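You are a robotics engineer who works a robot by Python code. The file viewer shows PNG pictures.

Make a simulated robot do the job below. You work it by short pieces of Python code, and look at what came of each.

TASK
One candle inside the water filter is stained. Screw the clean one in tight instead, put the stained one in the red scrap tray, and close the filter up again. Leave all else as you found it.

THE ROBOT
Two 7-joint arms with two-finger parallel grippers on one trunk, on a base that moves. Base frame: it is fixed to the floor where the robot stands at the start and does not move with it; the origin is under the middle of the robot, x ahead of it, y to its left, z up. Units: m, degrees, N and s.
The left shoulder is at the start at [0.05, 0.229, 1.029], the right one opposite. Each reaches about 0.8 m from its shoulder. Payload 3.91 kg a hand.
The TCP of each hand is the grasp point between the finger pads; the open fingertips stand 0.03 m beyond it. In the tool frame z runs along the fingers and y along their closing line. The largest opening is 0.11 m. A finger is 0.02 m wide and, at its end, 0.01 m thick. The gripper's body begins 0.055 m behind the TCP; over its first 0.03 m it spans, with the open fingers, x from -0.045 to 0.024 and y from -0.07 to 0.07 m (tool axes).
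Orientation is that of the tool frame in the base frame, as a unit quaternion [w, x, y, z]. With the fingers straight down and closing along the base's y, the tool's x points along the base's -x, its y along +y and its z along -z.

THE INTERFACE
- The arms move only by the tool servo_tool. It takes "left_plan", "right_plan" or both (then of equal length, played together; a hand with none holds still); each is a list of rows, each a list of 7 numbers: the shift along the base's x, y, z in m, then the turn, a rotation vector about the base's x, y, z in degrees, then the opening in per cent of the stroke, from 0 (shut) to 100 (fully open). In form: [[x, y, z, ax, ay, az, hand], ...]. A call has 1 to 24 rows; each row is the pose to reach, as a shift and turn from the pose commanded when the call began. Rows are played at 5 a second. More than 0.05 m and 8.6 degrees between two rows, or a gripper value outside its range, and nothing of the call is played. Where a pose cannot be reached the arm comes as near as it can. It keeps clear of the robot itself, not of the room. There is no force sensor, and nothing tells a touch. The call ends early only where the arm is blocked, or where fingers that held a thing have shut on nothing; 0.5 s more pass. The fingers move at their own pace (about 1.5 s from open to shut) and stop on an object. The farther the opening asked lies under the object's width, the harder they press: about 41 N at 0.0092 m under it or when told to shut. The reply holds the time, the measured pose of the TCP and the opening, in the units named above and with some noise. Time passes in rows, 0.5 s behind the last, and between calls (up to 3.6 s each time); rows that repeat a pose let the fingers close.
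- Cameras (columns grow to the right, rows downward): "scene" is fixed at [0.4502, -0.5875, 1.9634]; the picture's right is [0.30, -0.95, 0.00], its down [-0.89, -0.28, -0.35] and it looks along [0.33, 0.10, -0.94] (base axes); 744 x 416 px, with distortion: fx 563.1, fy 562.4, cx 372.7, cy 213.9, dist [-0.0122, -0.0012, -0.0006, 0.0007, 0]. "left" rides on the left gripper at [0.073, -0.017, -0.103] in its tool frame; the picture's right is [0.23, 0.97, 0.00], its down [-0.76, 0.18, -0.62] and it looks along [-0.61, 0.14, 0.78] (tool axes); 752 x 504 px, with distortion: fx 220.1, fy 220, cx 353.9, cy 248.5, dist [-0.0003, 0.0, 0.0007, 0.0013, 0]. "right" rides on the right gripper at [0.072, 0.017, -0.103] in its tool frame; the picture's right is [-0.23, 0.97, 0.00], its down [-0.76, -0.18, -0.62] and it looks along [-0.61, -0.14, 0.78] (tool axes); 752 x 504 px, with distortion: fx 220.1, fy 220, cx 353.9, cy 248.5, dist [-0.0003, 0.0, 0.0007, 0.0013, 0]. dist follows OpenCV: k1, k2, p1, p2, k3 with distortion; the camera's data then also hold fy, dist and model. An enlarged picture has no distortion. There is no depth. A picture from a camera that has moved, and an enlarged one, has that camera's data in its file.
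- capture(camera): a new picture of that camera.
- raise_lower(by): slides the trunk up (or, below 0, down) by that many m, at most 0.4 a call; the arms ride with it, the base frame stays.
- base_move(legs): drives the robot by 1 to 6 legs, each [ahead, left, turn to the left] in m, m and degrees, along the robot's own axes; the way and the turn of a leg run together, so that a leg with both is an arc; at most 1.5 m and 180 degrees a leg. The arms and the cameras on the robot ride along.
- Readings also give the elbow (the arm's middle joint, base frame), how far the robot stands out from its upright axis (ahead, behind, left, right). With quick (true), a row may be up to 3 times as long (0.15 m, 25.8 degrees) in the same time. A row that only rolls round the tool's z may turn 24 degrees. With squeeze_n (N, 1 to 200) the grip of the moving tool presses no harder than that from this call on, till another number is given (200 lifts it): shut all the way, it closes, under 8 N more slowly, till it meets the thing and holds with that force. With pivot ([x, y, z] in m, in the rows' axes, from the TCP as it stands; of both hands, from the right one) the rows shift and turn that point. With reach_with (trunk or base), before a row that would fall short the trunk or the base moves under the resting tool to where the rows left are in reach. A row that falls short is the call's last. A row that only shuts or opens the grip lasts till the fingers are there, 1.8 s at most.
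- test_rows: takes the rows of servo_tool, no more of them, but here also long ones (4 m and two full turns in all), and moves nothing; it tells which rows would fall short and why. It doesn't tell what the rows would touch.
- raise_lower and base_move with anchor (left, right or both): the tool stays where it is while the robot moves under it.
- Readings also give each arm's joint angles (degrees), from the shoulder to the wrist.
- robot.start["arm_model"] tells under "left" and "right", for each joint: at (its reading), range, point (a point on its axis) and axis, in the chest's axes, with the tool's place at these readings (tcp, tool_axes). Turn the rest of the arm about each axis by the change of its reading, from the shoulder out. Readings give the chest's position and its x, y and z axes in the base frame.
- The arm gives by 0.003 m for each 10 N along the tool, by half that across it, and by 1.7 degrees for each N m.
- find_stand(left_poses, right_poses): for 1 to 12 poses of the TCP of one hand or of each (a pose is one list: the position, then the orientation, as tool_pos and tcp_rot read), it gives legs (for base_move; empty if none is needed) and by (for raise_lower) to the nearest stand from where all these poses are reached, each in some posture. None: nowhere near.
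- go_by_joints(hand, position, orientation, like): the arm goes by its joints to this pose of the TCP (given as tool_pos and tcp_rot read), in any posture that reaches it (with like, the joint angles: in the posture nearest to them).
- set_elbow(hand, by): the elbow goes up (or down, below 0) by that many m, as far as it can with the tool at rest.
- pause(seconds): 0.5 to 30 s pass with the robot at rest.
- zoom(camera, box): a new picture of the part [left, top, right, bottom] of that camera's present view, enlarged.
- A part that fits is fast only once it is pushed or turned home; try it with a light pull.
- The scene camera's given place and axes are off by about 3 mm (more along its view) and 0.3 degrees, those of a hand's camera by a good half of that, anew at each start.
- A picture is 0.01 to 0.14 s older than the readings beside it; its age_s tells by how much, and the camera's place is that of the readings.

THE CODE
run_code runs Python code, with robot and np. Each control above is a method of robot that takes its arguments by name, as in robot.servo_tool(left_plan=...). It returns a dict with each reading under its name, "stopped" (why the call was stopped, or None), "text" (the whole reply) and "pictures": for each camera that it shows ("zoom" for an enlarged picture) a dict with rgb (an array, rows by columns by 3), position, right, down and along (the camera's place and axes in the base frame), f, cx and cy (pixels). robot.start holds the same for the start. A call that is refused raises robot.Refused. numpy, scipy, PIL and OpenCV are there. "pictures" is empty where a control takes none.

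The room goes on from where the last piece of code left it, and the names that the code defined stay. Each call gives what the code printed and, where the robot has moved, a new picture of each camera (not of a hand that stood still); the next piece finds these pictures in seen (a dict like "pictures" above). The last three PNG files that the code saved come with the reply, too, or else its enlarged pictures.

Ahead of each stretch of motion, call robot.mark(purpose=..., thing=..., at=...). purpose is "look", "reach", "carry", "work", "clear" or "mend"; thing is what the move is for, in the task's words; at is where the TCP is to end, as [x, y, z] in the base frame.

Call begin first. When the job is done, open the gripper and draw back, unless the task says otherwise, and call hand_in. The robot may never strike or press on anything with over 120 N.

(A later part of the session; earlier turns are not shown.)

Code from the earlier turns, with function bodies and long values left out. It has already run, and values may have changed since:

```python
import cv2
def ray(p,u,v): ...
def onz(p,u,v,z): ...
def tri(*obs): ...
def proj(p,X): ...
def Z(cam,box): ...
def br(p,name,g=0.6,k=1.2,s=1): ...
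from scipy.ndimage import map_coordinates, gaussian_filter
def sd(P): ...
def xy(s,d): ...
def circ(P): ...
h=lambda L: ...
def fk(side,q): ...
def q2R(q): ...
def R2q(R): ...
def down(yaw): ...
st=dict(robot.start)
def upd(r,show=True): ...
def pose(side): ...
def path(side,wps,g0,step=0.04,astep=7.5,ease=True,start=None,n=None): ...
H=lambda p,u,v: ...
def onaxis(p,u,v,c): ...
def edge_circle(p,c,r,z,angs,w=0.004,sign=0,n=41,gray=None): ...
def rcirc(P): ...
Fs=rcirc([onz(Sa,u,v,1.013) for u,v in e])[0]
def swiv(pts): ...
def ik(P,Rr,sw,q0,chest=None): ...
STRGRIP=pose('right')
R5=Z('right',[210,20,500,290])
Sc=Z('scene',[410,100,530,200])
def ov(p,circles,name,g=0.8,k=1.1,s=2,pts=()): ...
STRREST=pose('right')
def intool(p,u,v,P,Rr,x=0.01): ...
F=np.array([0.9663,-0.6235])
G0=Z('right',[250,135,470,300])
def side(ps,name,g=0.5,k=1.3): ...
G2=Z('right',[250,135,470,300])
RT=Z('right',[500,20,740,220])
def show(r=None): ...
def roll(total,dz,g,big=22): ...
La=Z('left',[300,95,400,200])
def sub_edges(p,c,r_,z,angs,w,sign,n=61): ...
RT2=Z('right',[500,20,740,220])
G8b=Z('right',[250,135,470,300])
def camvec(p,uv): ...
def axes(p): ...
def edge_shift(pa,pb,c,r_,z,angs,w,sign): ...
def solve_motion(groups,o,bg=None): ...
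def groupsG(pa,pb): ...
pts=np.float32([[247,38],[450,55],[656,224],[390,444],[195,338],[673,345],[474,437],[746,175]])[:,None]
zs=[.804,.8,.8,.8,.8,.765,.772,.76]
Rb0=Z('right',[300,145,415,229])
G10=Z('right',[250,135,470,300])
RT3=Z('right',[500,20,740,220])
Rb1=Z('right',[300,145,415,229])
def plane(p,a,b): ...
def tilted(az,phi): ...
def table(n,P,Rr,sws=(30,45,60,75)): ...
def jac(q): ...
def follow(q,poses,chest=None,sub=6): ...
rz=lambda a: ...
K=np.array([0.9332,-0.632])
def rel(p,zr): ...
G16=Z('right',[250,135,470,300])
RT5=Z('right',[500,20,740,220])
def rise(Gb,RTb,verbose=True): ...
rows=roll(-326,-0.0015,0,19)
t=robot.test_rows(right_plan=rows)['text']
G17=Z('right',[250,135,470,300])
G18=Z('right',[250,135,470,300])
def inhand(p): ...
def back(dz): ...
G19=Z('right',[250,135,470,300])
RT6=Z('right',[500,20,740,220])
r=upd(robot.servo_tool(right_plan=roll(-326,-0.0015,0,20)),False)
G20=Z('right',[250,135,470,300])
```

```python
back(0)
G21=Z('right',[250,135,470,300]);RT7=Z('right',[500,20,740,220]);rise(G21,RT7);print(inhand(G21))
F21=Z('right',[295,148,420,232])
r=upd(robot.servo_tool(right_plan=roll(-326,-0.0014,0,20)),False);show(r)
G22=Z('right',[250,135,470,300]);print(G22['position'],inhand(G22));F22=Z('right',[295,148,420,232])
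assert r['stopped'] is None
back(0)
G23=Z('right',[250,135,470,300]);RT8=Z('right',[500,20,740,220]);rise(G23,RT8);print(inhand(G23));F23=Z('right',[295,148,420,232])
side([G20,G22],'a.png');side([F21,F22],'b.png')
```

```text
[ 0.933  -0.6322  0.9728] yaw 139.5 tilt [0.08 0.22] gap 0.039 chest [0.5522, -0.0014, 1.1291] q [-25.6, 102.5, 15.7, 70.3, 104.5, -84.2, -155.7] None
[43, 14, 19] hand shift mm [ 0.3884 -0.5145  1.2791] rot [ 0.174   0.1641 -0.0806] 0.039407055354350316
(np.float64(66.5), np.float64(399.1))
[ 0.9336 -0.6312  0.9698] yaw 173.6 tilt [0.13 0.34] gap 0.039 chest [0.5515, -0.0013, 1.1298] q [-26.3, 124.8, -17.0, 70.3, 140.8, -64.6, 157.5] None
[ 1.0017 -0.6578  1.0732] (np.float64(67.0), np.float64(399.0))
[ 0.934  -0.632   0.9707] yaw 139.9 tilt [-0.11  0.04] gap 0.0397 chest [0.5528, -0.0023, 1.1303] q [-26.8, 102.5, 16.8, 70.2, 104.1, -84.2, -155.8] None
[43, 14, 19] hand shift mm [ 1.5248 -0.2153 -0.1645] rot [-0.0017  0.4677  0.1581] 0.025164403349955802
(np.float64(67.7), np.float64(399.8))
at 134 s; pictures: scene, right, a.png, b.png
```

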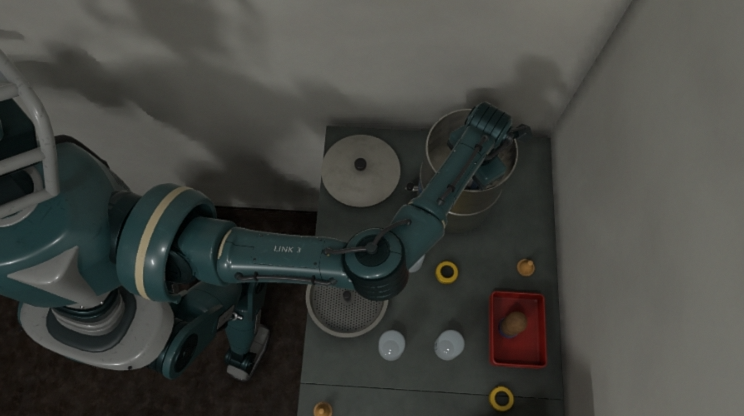

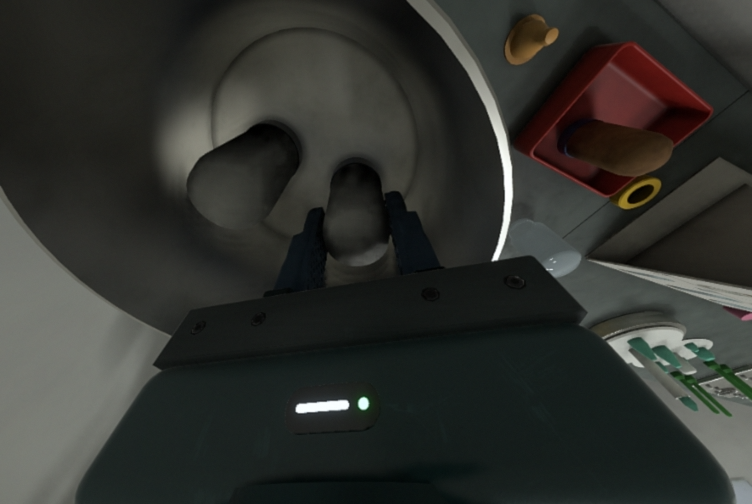

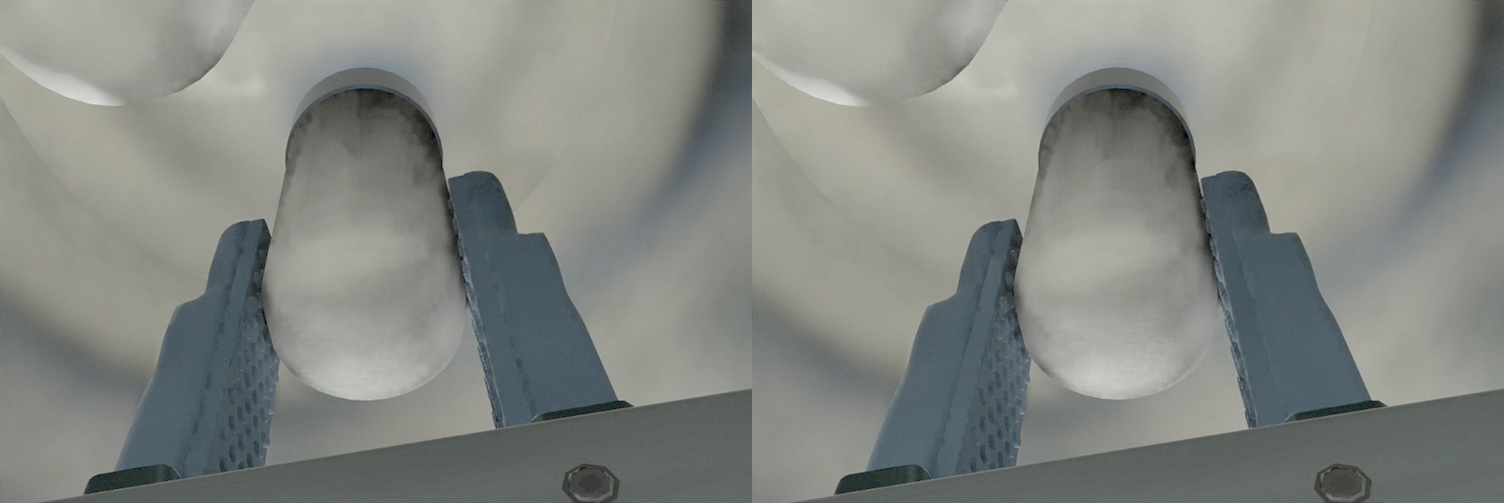

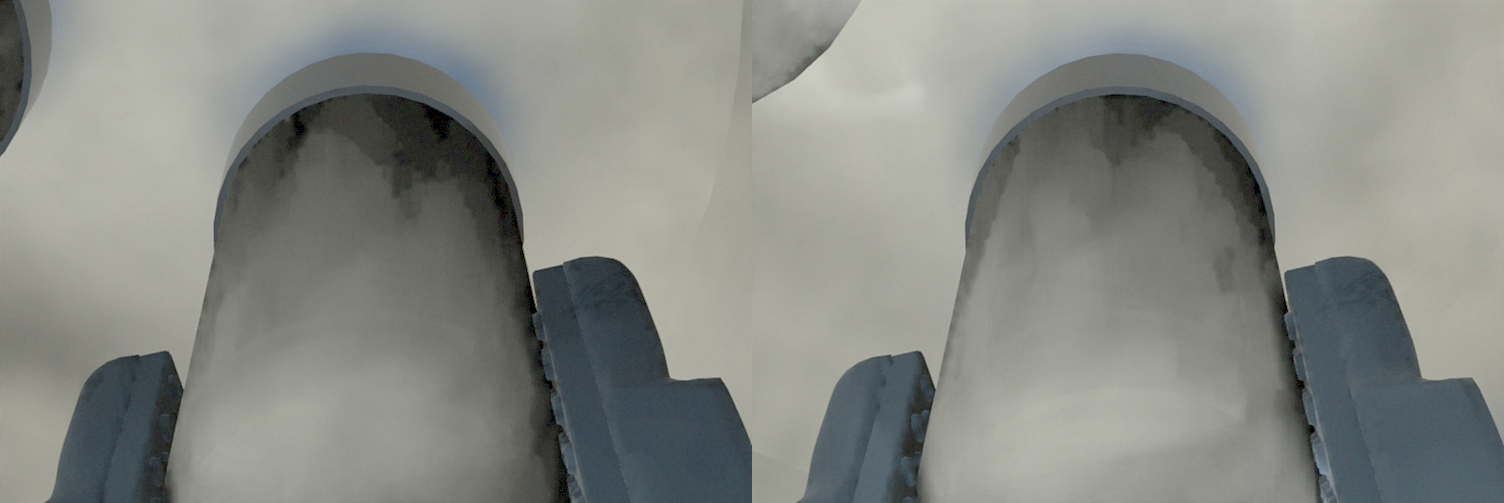

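```python
CAMT=dict(position=np.array([0.072,0.017,-0.103]),right=np.array([-0.229,0.9734,0]),down=np.array([-0.7607,-0.179,-0.624]),along=np.array([-0.6074,-0.1428,0.7815]))
def facets(p,Ns=(20,24,28,32,36),full=False):
    q=dict(p);q.update(CAMT)
    g=gaussian_filter(p['rgb'].astype(float).mean(2),0.9);angs=np.radians(np.arange(-62,88,0.5));n=121;R_=[]
    c=np.array([0.0005,0.001]);r_=0.0212;z=0.070
    for it,w in enumerate((0.0022,0.0006,0.0005)):
        P=[]
        for a in angs:
            rr=np.linspace(r_-w,r_+w,n);uv=proj(q,np.c_[c[0]+rr*np.cos(a),c[1]+rr*np.sin(a),np.full(n,z)])
            d=np.gradient(map_coordinates(g,[uv[:,1],uv[:,0]],order=1));d=np.clip(d-0.3*d.max(),0,None)
            x=(d*rr).sum()/d.sum() if it else rr[np.argmax(d)]
            P.append(c+x*np.array([np.cos(a),np.sin(a)]))
        P=np.array(P);c,r_,s,_=rcirc(P)
    e=np.linalg.norm(P-c,axis=1)-r_;a=np.arctan2(*(P-c).T[::-1]);ok=np.abs(e)<0.0003;e=e[ok];a=a[ok];e=e-np.polyval(np.polyfit(a,e,6),a)
    out={}
    for N in Ns:
        f=(e*np.exp(1j*N*a)).mean()*2;out[N]=(round(abs(f)*1e3,3),round(float(np.degrees(np.angle(f))/N),1))
    return np.round(c*1e3,2),round(r_*1e3,2),out
for nm,p in dict(Rb0=Rb0,Rb1=Rb1,F21=F21,F22=F22,F23=F23).items():print(nm,facets(p))
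```

```text
Rb0 (array([-1.07,  1.64]), np.float64(21.46), {20: (np.float64(0.001), 0.2), 24: (np.float64(0.002), -4.0), 28: (np.float64(0.001), -6.3), 32: (np.float64(0.006), -5.0), 36: (np.float64(0.033), 1.8)})
Rb1 (array([-1.07,  1.61]), np.float64(21.47), {20: (np.float64(0.005), 3.6), 24: (np.float64(0.006), -5.3), 28: (np.float64(0.004), 1.5), 32: (np.float64(0.009), -5.1), 36: (np.float64(0.032), 1.7)})
F21 (array([1.88, 1.61]), np.float64(19.65), {20: (np.float64(0.061), -7.4), 24: (np.float64(0.007), -3.1), 28: (np.float64(0.031), -1.5), 32: (np.float64(0.029), 2.7), 36: (np.float64(0.038), 0.7)})
F22 (array([-1.31,  1.52]), np.float64(21.41), {20: (np.float64(0.002), 3.0), 24: (np.float64(0.001), -6.8), 28: (np.float64(0.002), -4.8), 32: (np.float64(0.005), 5.2), 36: (np.float64(0.029), 1.5)})
F23 (array([2.63, 1.47]), np.float64(19.34), {20: (np.float64(0.007), 8.3), 24: (np.float64(0.066), -3.3), 28: (np.float64(0.031), 5.8), 32: (np.float64(0.071), 5.2), 36: (np.float64(0.029), -0.4)})
at 134 s; pictures: none, as the robot has not moved
```

```python
def facets(p):
    q=dict(p);q.update(CAMT)
    g=gaussian_filter(p['rgb'].astype(float).mean(2),0.9);angs=np.radians(np.arange(-62,88,0.5));n=121
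    c=np.array([-0.0014,0.0016]);r_=0.02145;z=0.070
    for it,w in enumerate((0.0007,0.0005,0.0004)):
        P=[]
        for a in angs:
            rr=np.linspace(r_-w,r_+w,n);uv=proj(q,np.c_[c[0]+rr*np.cos(a),c[1]+rr*np.sin(a),np.full(n,z)])
            d=np.gradient(map_coordinates(g,[uv[:,1],uv[:,0]],order=1));d=np.clip(d-0.3*d.max(),1e-9,None)
            x=(d*rr).sum()/d.sum() if it else rr[np.argmax(d)]
            P.append(c+x*np.array([np.cos(a),np.sin(a)]))
        P=np.array(P);c,r_,s,_=rcirc(P)
    e=np.linalg.norm(P-c,axis=1)-r_;a=np.arctan2(*(P-c).T[::-1]);ok=np.abs(e)<0.0003;e=e[ok];a=a[ok];e=e-np.polyval(np.polyfit(a,e,6),a)
    f=(e*np.exp(36j*a)).mean()*2
    return f'c {np.round(c*1e3,2)} r {r_*1e3:.2f} amp {abs(f)*1e3:.3f} phase {np.degrees(np.angle(f))/36:.2f}'
for nm,p in dict(Rb0=Rb0,Rb1=Rb1,F21=F21,F22=F22,F23=F23).items():print(nm,facets(p))
r=upd(robot.servo_tool(right_plan=roll(-115,-0.0005,0,14)),False);show(r)
F24=Z('right',[295,148,420,232]);print(facets(F24))
side([F23,F24],'a.png')
Ll=Z('left',[300,95,400,200]);side([La,Ll],'b.png',0.8,1.1)
```

```text
Rb0 c [-1.07  1.64] r 21.46 amp 0.033 phase 1.77
Rb1 c [-1.07  1.61] r 21.47 amp 0.031 phase 1.65
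F21 c [-1.26  1.6 ] r 21.42 amp 0.028 phase 1.43
F22 c [-1.31  1.52] r 21.41 amp 0.029 phase 1.46
F23 c [-1.46  1.29] r 21.41 amp 0.033 phase -2.15
[ 0.9329 -0.632   0.9697] yaw 26.0 tilt [0.2  0.16] gap 0.0402 chest [0.5525, -0.002, 1.1302] q [-22.9, 105.4, 8.4, 70.6, 108.9, -80.8, -42.8] None
c [-0.85  1.86] r 21.37 amp 0.039 phase 2.11
at 136 s; pictures: scene, right, left, a.png, b.png
```

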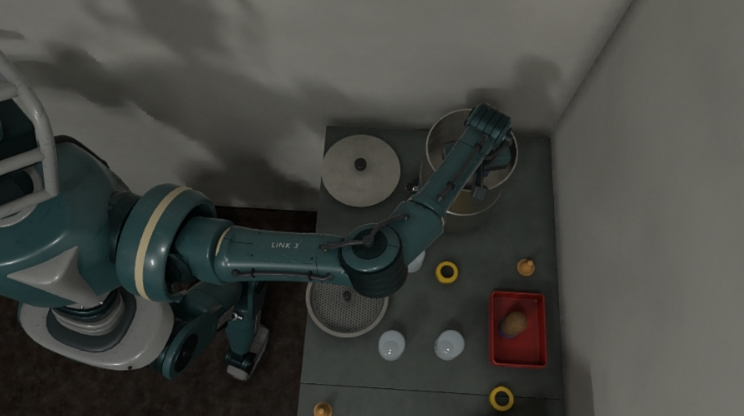

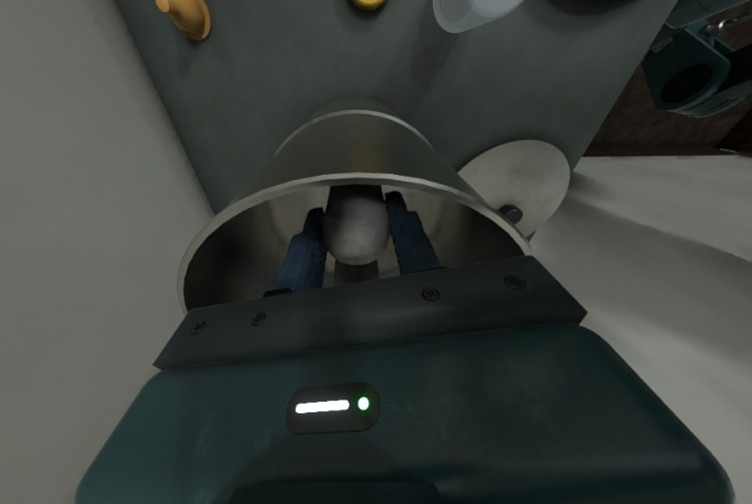

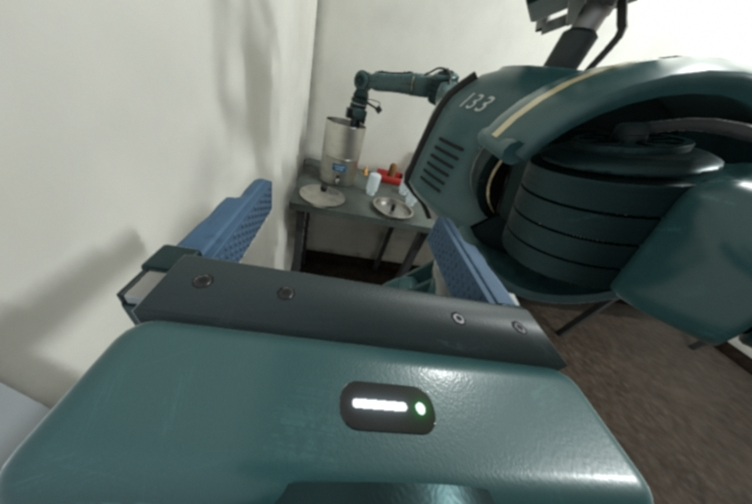

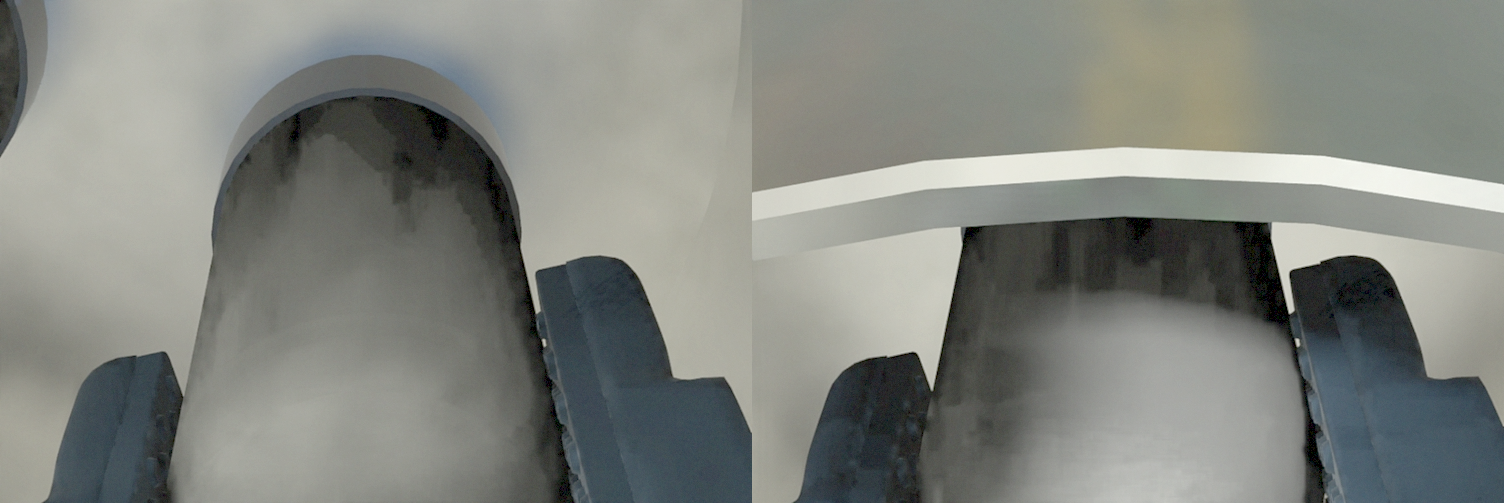

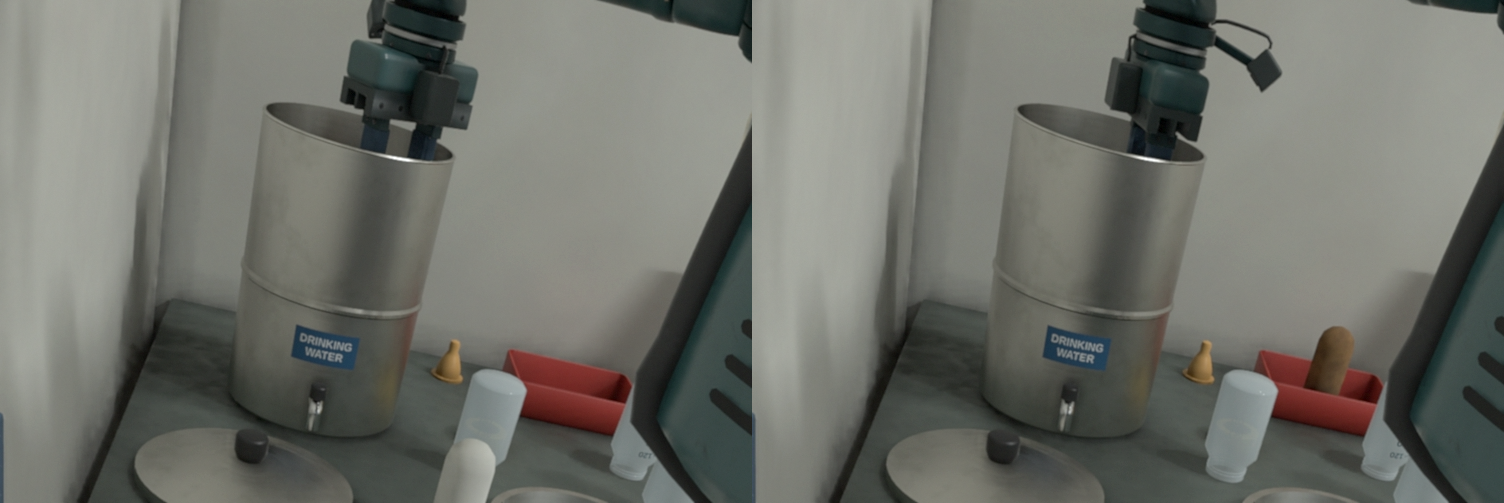

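```python
D0=Z('right',[295,195,420,279]);br(D0,'a.png',0.5,1.3,2)
FULL0=robot.capture(camera='right')['pictures']['right']
Sj=Z('scene',[420,120,544,190]);br(Sj,'b.png',0.6,1.2,2)
BG0=Z('right',[440,130,600,240]);BG0b=Z('right',[130,0,420,120])
print(FULL0['right'],np.degrees(np.arctan2(FULL0['right'][1],FULL0['right'][0])-np.arctan2(0.9734,0.229)))
```

```text
[-0.2226  0.9749  0.0032] 26.1004667564414
at 136 s; pictures: a.png, b.png
```

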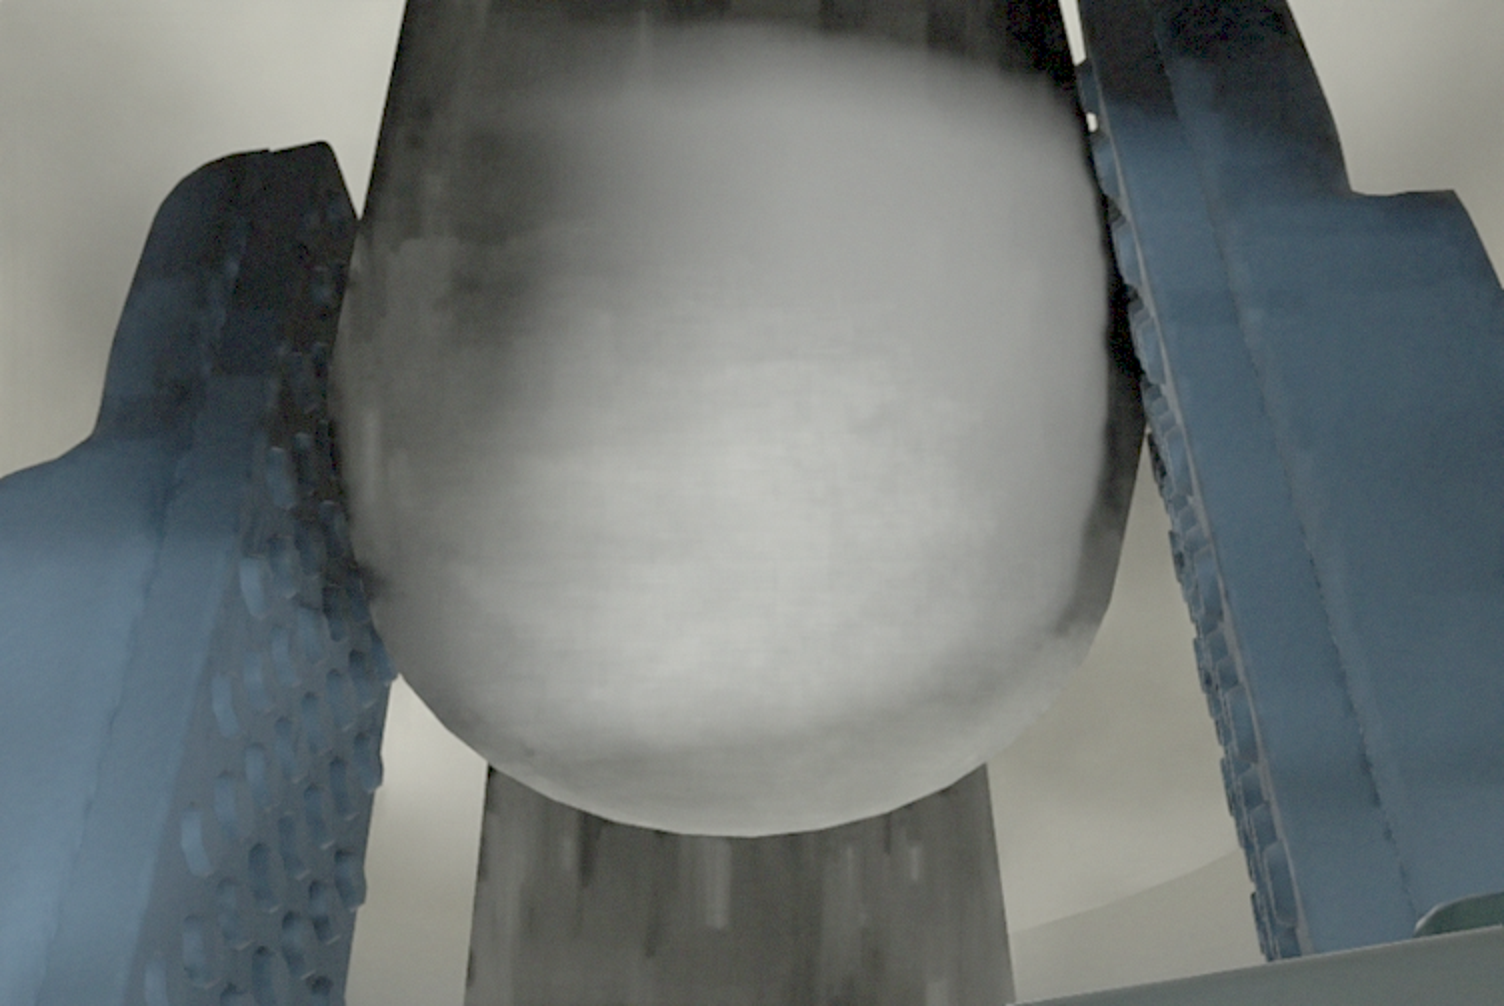

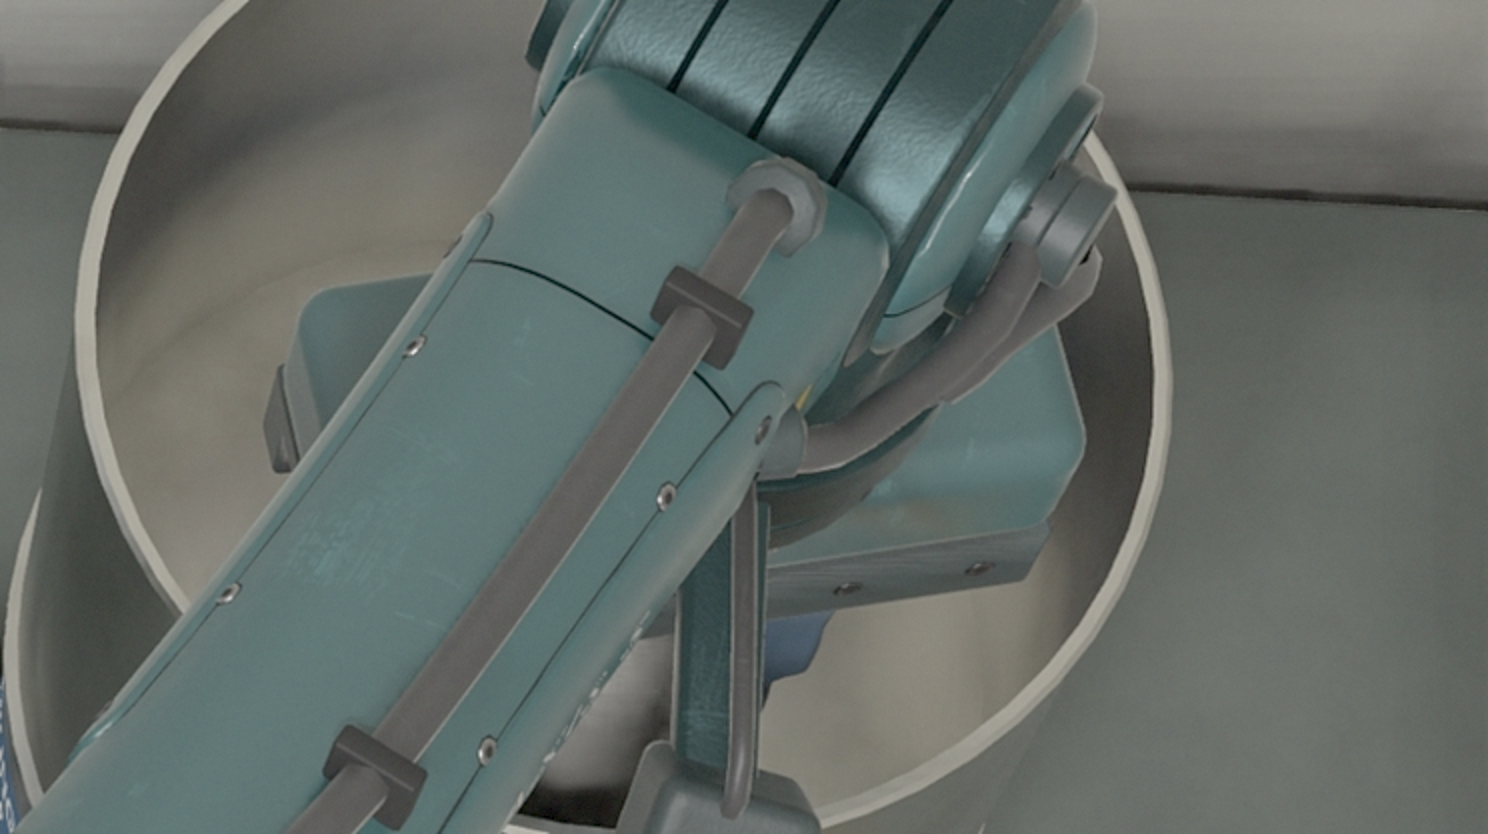

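```python
def domef(p,a0=-38,a1=48):
    q=dict(p);q.update(CAMT)
    g=gaussian_filter(p['rgb'].astype(float).mean(2),0.9);angs=np.radians(180+np.arange(a0,a1,0.4));n=121;z=0.0-0.0075
    P=np.array([onz(*H(q,u,v),z)[:2] for u,v in ((490,766),(745,836),(985,765))]);c,r_,_=circ(P)
    for it,w in enumerate((0.0007,0.0003,0.0003)):
        P=[];S=[]
        for a in angs:
            rr=np.linspace(r_-w,r_+w,n);uv=proj(q,np.c_[c[0]+rr*np.cos(a),c[1]+rr*np.sin(a),np.full(n,z)])
            v=map_coordinates(g,[uv[:,1],uv[:,0]],order=1);d=-np.gradient(v);S.append(v[0]-v[-1]);d=np.clip(d-0.3*d.max(),1e-9,None)
            x=(d*rr).sum()/d.sum() if it else rr[np.argmax(d)]
            P.append(c+x*np.array([np.cos(a),np.sin(a)]))
        P=np.array(P)[np.array(S)>0.4*np.percentile(S,90)];c,r_,s,_=rcirc(P)
    e=np.linalg.norm(P-c,axis=1)-r_;a=np.arctan2(*(-(P-c)).T[::-1]);ok=np.abs(e)<0.0002;e=e[ok];a=a[ok];e=e-np.polyval(np.polyfit(a,e,4),a)
    f=(e*np.exp(36j*a)).mean()*2
    return f'c {np.round(c*1e3,2)} r {r_*1e3:.2f} n {len(e)} amp {abs(f)*1e3:.3f} phase {np.degrees(np.angle(f))/36:.2f}'
print(domef(D0));print(domef(Z('right',[295,195,420,279])))
r=upd(robot.servo_tool(right_plan=[[0,0,0,0,0,a,0] for a in (-4,-9,-13)]),False);show(r)
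D1=Z('right',[295,195,420,279]);print(domef(D1));print(domef(Z('right',[295,195,420,279])))
print(np.degrees(np.arctan2(D1['right'][1],D1['right'][0])-np.arctan2(0.9734,0.229)))
side([D0,D1],'a.png')
```

```text
c [2.41 1.91] r 17.25 n 195 amp 0.004 phase -0.24
c [2.41 1.91] r 17.25 n 195 amp 0.004 phase -0.50
[ 0.9331 -0.6319  0.9697] yaw 14.1 tilt [-0.13  0.1 ] gap 0.0391 chest [0.5525, -0.0022, 1.1302] q [-23.1, 106.1, 7.8, 70.6, 109.5, -80.4, -31.0] None
c [2.64 1.9 ] r 17.25 n 159 amp 0.016 phase -1.55
c [2.64 1.9 ] r 17.25 n 159 amp 0.015 phase -1.49
14.241225467179923
at 137 s; pictures: scene, right, a.png
```

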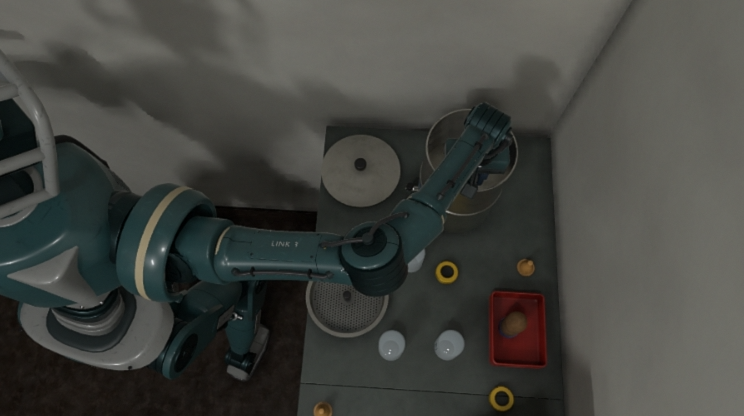

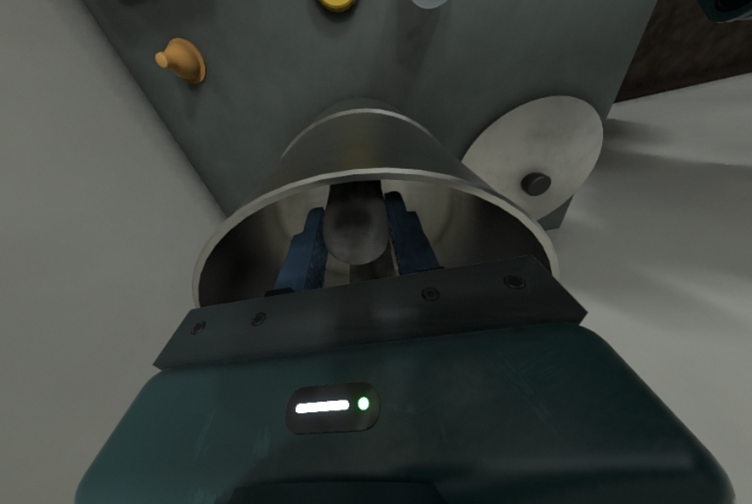

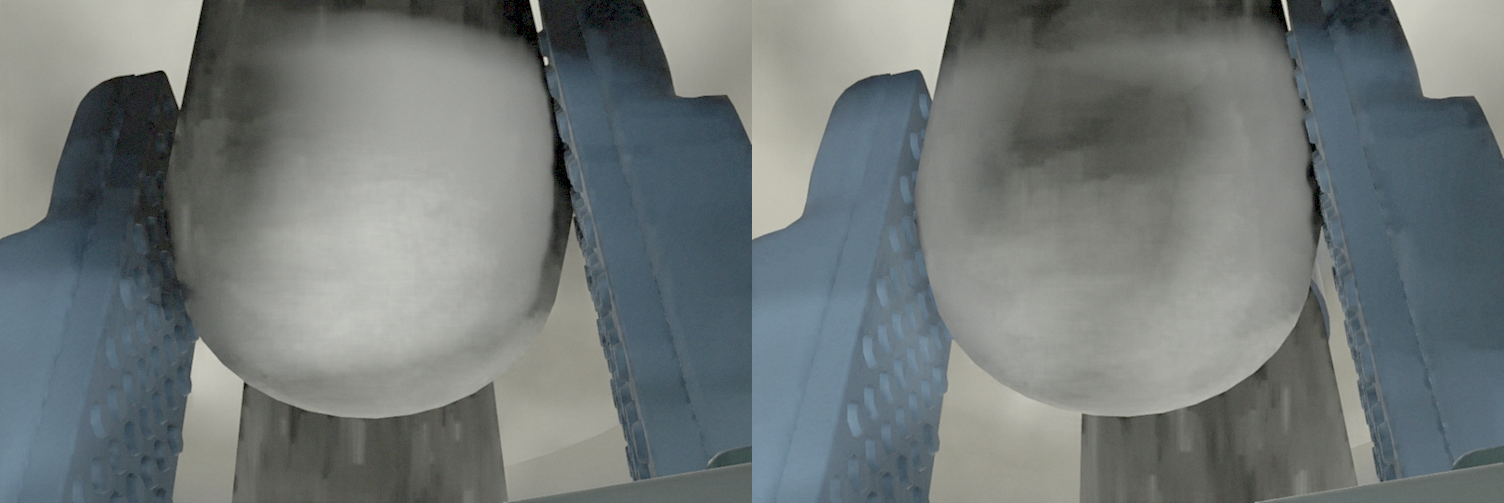

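```python
import matplotlib
```

```text
Traceback (most recent call last):
  File "code68", line 2, in <module>
    import matplotlib
ModuleNotFoundError: No module named 'matplotlib'
at 137 s; pictures: none, as the robot has not moved
```

```python
def domee(p,a0=-38,a1=48):
    q=dict(p);q.update(CAMT)
    g=gaussian_filter(p['rgb'].astype(float).mean(2),0.9);angs=np.radians(180+np.arange(a0,a1,0.4));n=121;z=-0.0075
    P=np.array([onz(*H(q,u,v),z)[:2] for u,v in ((490,766),(745,836),(985,765))]);c,r_,_=circ(P)
    for it,w in enumerate((0.0007,0.0003,0.0003)):
        P=[];S=[]
        for a in angs:
            rr=np.linspace(r_-w,r_+w,n);uv=proj(q,np.c_[c[0]+rr*np.cos(a),c[1]+rr*np.sin(a),np.full(n,z)])
            v=map_coordinates(g,[uv[:,1],uv[:,0]],order=1);d=-np.gradient(v);S.append(v[0]-v[-1]);d=np.clip(d-0.3*d.max(),1e-9,None)
            x=(d*rr).sum()/d.sum() if it else rr[np.argmax(d)]
            P.append(c+x*np.array([np.cos(a),np.sin(a)]))
        P=np.array(P)[np.array(S)>0.4*np.percentile(S,90)];c,r_,s,_=rcirc(P)
    e=np.linalg.norm(P-c,axis=1)-r_;a=np.arctan2(*(-(P-c)).T[::-1]);ok=np.abs(e)<0.0002;e=e[ok];a=a[ok];return a,e-np.polyval(np.polyfit(a,e,4),a)
for p in (D0,D1):
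    a,e=domee(p);print({N:(round(float(abs((e*np.exp(1j*N*a)).mean()*2e3)),3),round(float(np.degrees(np.angle((e*np.exp(1j*N*a)).mean()))/N),2)) for N in (24,28,32,36,40,44,48)})
```

```text
{24: (0.007, 4.73), 28: (0.004, -1.43), 32: (0.033, -0.55), 36: (0.004, -0.24), 40: (0.006, -3.22), 44: (0.003, 1.9), 48: (0.003, -1.1)}
{24: (0.005, -6.44), 28: (0.013, 0.08), 32: (0.032, -0.96), 36: (0.016, -1.55), 40: (0.006, 1.91), 44: (0.001, -0.01), 48: (0.002, -3.27)}
at 137 s; pictures: none, as the robot has not moved
```

```python
robot.mark(purpose='clear',thing='clean candle',at=[*K,1.07])
r=upd(robot.servo_tool(right_plan=[[0,0,0,0,0,0,52]]),False);show(r)
p,_=pose('right');SP=STRREST[0]
tgt=[SP[0]+0.001,SP[1],0.85]
rows=path('right',[([*p[:2],1.01],down(12),54),([*p[:2],1.06],down(12),56),([*xy(-0.29,0.24),1.06],down(8),60),([*xy(-0.385,0.135),0.93],down(3),60),(tgt,down(0),60)],52,step=0.026)
t=robot.test_rows(right_plan=rows)['text'];print(len(rows),t);assert t.startswith('every')
robot.mark(purpose='reach',thing='strainer inside the water filter',at=[float(SP[0]),float(SP[1]),0.796])
r=upd(robot.servo_tool(right_plan=rows),False);show(r)
Sk=Z('scene',[410,100,530,200]);side([Sc,Sk],'a.png',0.6,1.2)
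Ro=Z('right',[220,30,490,280]);br(Ro,'b.png',0.7,1.2,1)
for nm,pp in (('before',Sc),('after',Sk)):
    gq=gaussian_filter(pp['rgb'].astype(float)[:,:,2],0.6)
    print(nm,np.round(gq[266:277,361:367].mean(1)),np.round(gq[134:143,361:367].mean(1)))
```

```text
[ 0.9333 -0.6327  0.9696] yaw 11.7 tilt [0. 0.] gap 0.057 chest [0.5528, -0.0023, 1.1302] q [-23.2, 106.2, 7.7, 70.4, 109.7, -80.2, -28.7] None
21 every row is in reach
[ 0.6702 -0.4618  0.8505] yaw 0.2 tilt [ 0.34 -0.11] gap 0.0662 chest [0.553, -0.0014, 1.1297] q [42.6, 131.4, -92.4, 138.0, 80.6, -41.1, 10.0] None
before [11. 11. 10.  9.  8. 14. 19. 18. 18. 19. 18.] [45. 45. 45. 42. 31. 32. 38. 45. 54.]
after [13. 13. 12. 11. 16. 45. 73. 75. 76. 79. 83.] [46. 47. 46. 43. 31. 31. 37. 44. 53.]
at 142 s; pictures: scene, right, left, a.png, b.png
```

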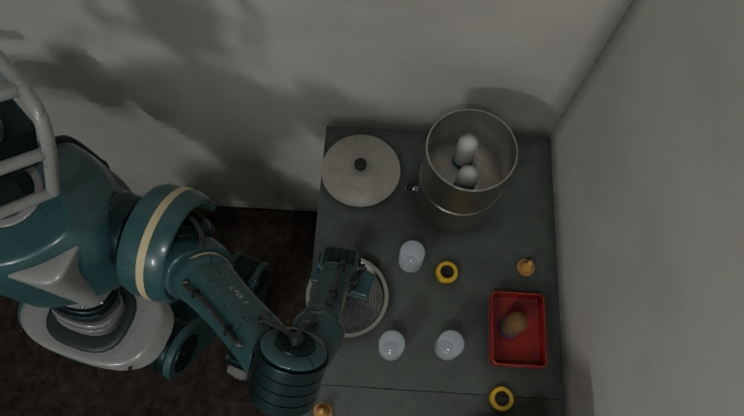

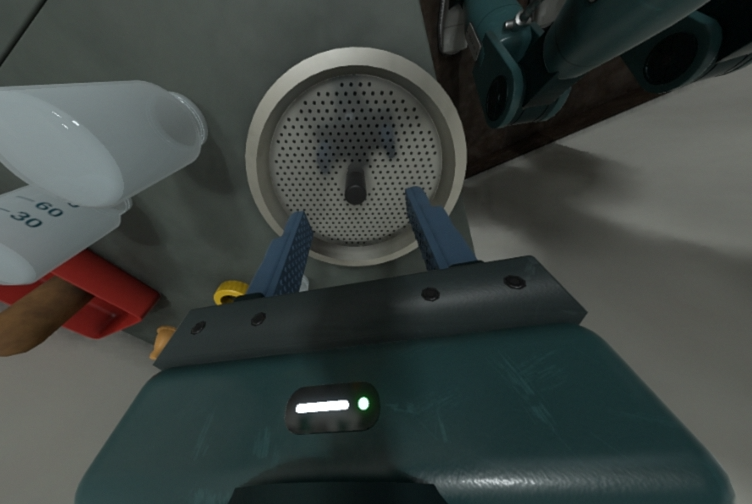

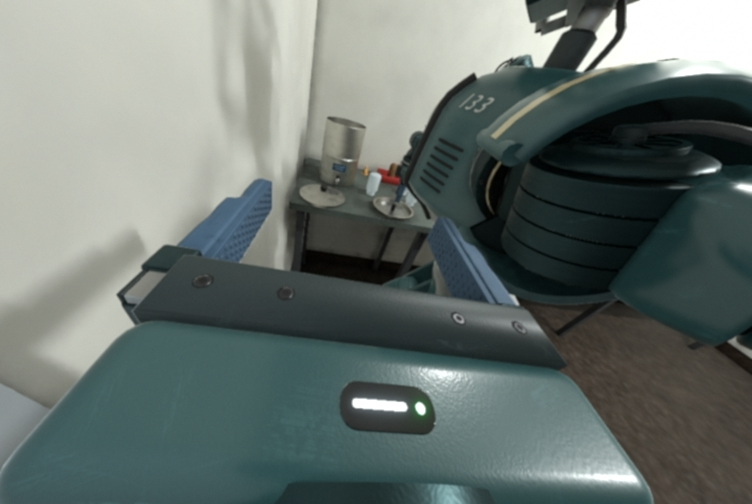

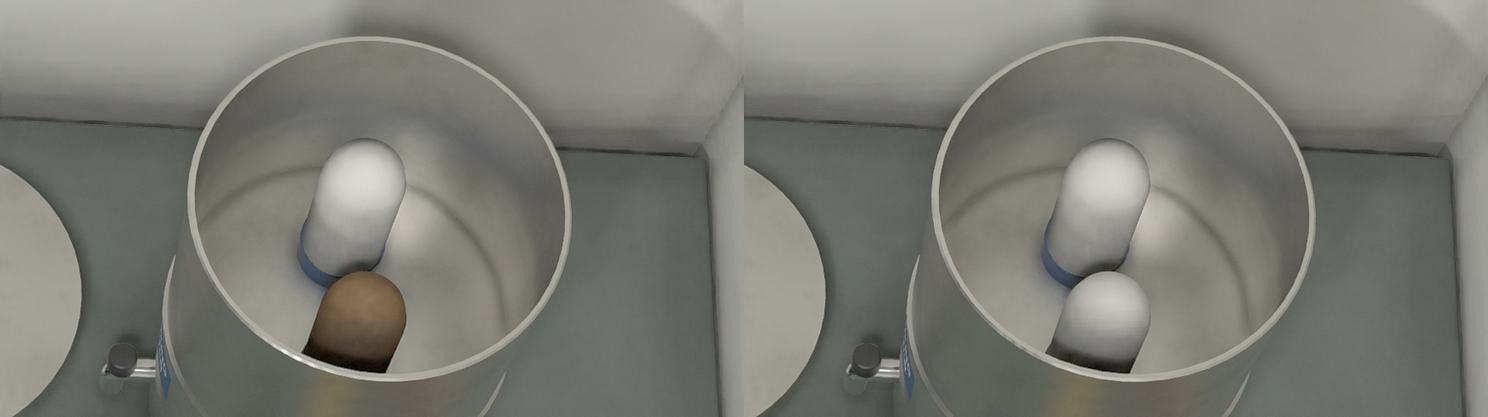

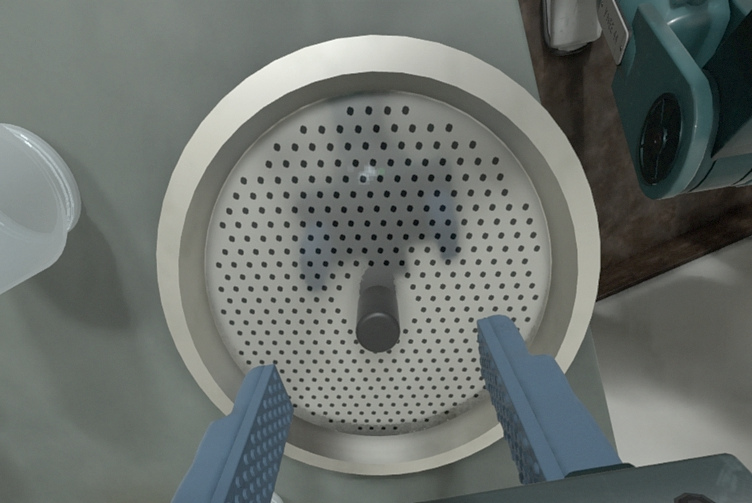

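```python
e=edge_circle(Ro,SP[:2],0.088,0.777,np.arange(70,290,4),w=0.006);print(rcirc([onz(Ro,u,v,0.777) for u,v in e]))
tgt=[SP[0]+0.001,SP[1],0.7965]
rows=path('right',[(tgt,down(0),50)],60,step=0.011)
r=upd(robot.servo_tool(right_plan=rows),False);show(r)
assert r['stopped'] is None and np.linalg.norm(pose('right')[0]-tgt)<0.004
r=upd(robot.servo_tool(right_plan=[[0,0,0,0,0,0,0]]),False);show(r)
Rp_=Z('right',[210,20,500,290]);side([R5,Rp_],'a.png',0.7,1.2)
def flange_in_tool(pp):
    q=dict(pp);q.update(CAMT)
    e=edge_circle(q,[0,0],0.088,0.018,np.arange(-110,111,4),w=0.007,n=81,sign=-1)
    o=[]
    for z in (0.015,0.021): c,r_,s,n=rcirc([onz(q,u,v,z) for u,v in e]);o.append((c,r_))
    f=(0.088-o[0][1])/(o[1][1]-o[0][1]);return np.r_[o[0][0]+f*(o[1][0]-o[0][0]),0.015+f*0.006],s,n
print(flange_in_tool(R5),flange_in_tool(Rp_),STRGRIP[0])
```

```text
(array([ 0.6734, -0.462 ]), np.float64(0.08946240843151647), np.float64(7.514605627000049e-05), 48)
[ 0.6727 -0.4636  0.7963] yaw -0.5 tilt [-0.23 -0.23] gap 0.0552 chest [0.553, -0.0013, 1.1297] q [42.4, 120.7, -99.9, 132.6, 67.7, -37.1, 21.3] None
[ 0.6729 -0.4636  0.7963] yaw -0.5 tilt [-0.23 -0.11] gap 0.017 chest [0.553, -0.0014, 1.1297] q [42.4, 120.6, -99.9, 132.6, 67.8, -37.1, 21.2] None
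(array([-0.0024,  0.0015,  0.0165]), np.float64(0.0003918078277867776), 33) (array([-0.0006,  0.0014,  0.0164]), np.float64(6.222010053639117e-05), 38) [ 0.9636 -0.6228  1.028 ]
at 145 s; pictures: scene, right, a.png
```

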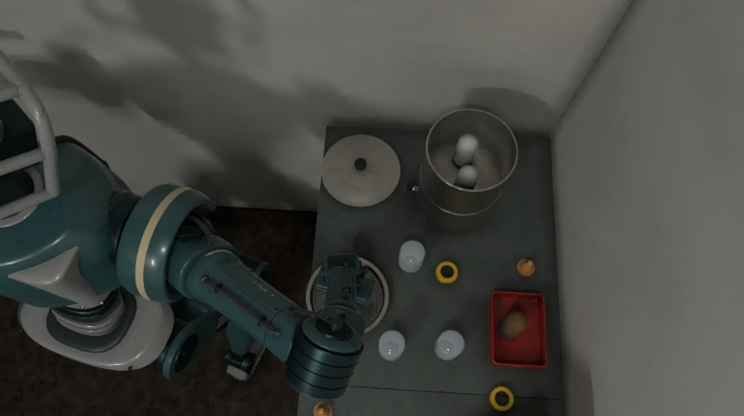

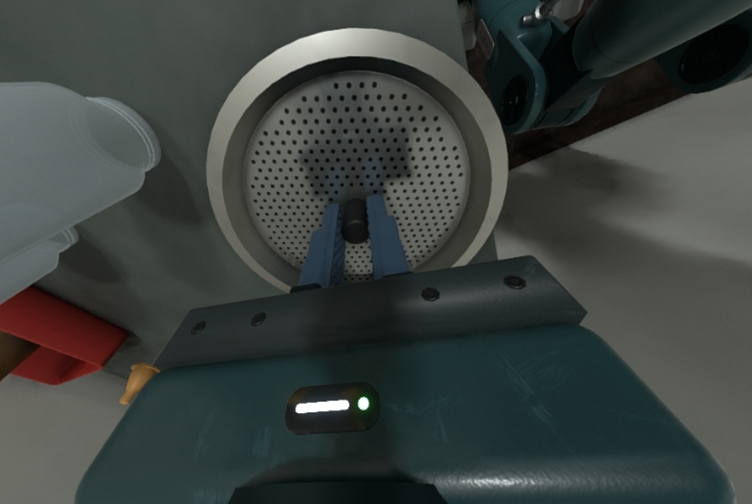

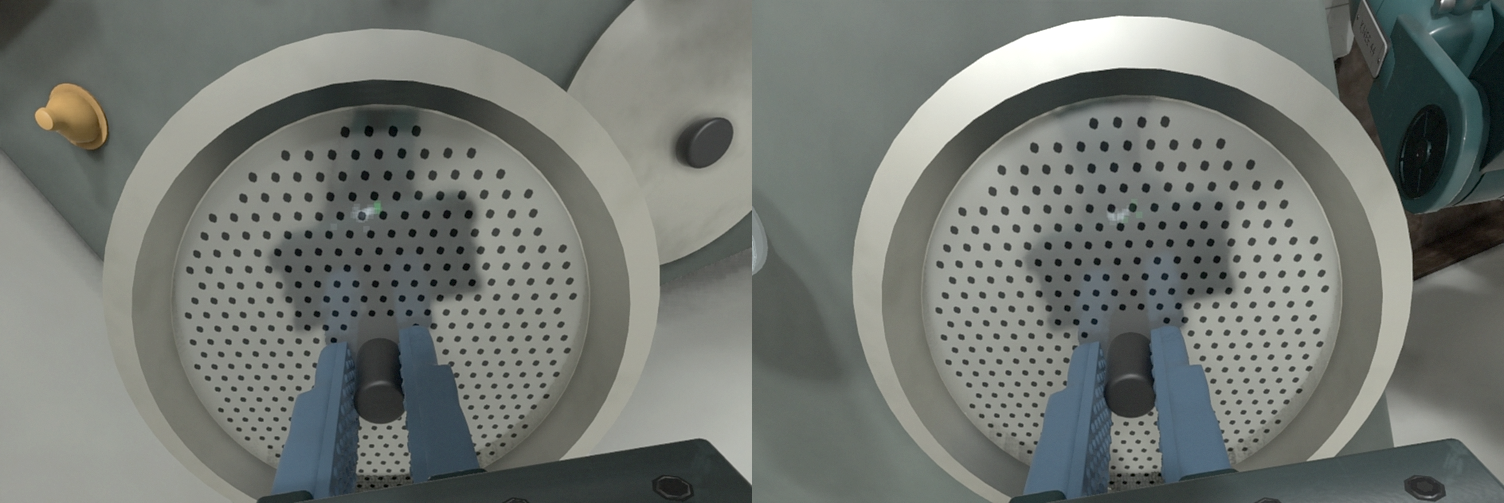

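```python
FS2=np.array([0.9658,-0.6232]);p,_=pose('right')
rows=path('right',[([*p[:2],0.905],down(0),0),([*xy(-0.38,0.15),0.975],down(0),0),([*xy(-0.29,0.24),1.08],down(0),0),([*FS2,1.075],down(0),0),([*FS2,1.056],down(0),0)],0,step=0.027)
t=robot.test_rows(right_plan=rows)['text'];print(len(rows),t);assert t.startswith('every')
for x in rows[9:18]: P=p+x[:3];print(round(P[2],3),round(np.linalg.norm(P[:2]-F),3),end=' | ')
robot.mark(purpose='carry',thing='strainer inside the water filter',at=[*FS2,1.028])
r=upd(robot.servo_tool(right_plan=rows),False);show(r)
Lm=Z('left',[300,100,390,150]);Sl=Z('scene',[410,95,530,205])
br(Lm,'a.png',0.9,1.1,2);br(Sl,'b.png',0.6,1.2,2)
print(flange_in_tool(Z('right',[210,20,500,290])))
zf=1.013+st['right_tool_pos'][2]-1.028
e=edge_circle(Sl,[0.968,-0.6196],0.088,zf,np.arange(-190,-50,4),w=0.005,sign=-1);print(rcirc([onz(Sl,u,v,zf) for u,v in e]),Fs)
```

```text
21 every row is in reach
1.009 0.233 | 1.032 0.214 | 1.053 0.194 | 1.069 0.173 | 1.079 0.151 | 1.08 0.127 | 1.08 0.095 | 1.079 0.06 | 1.078 0.028 | [ 0.9658 -0.623   1.0552] yaw 0.1 tilt [-0.    0.23] gap 0.0169 chest [0.5531, -0.0015, 1.1295] q [-28.0, 120.0, 8.7, 59.9, 124.2, -85.5, -21.9] None
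(array([-0.0001,  0.002 ,  0.0178]), np.float64(0.0005506231953672278), 35)
(array([ 0.9678, -0.6192]), np.float64(0.08887795371990861), np.float64(0.00011665630196187215), 30) [ 0.9681 -0.6196]
at 150 s; pictures: scene, right, left, a.png, b.png
```

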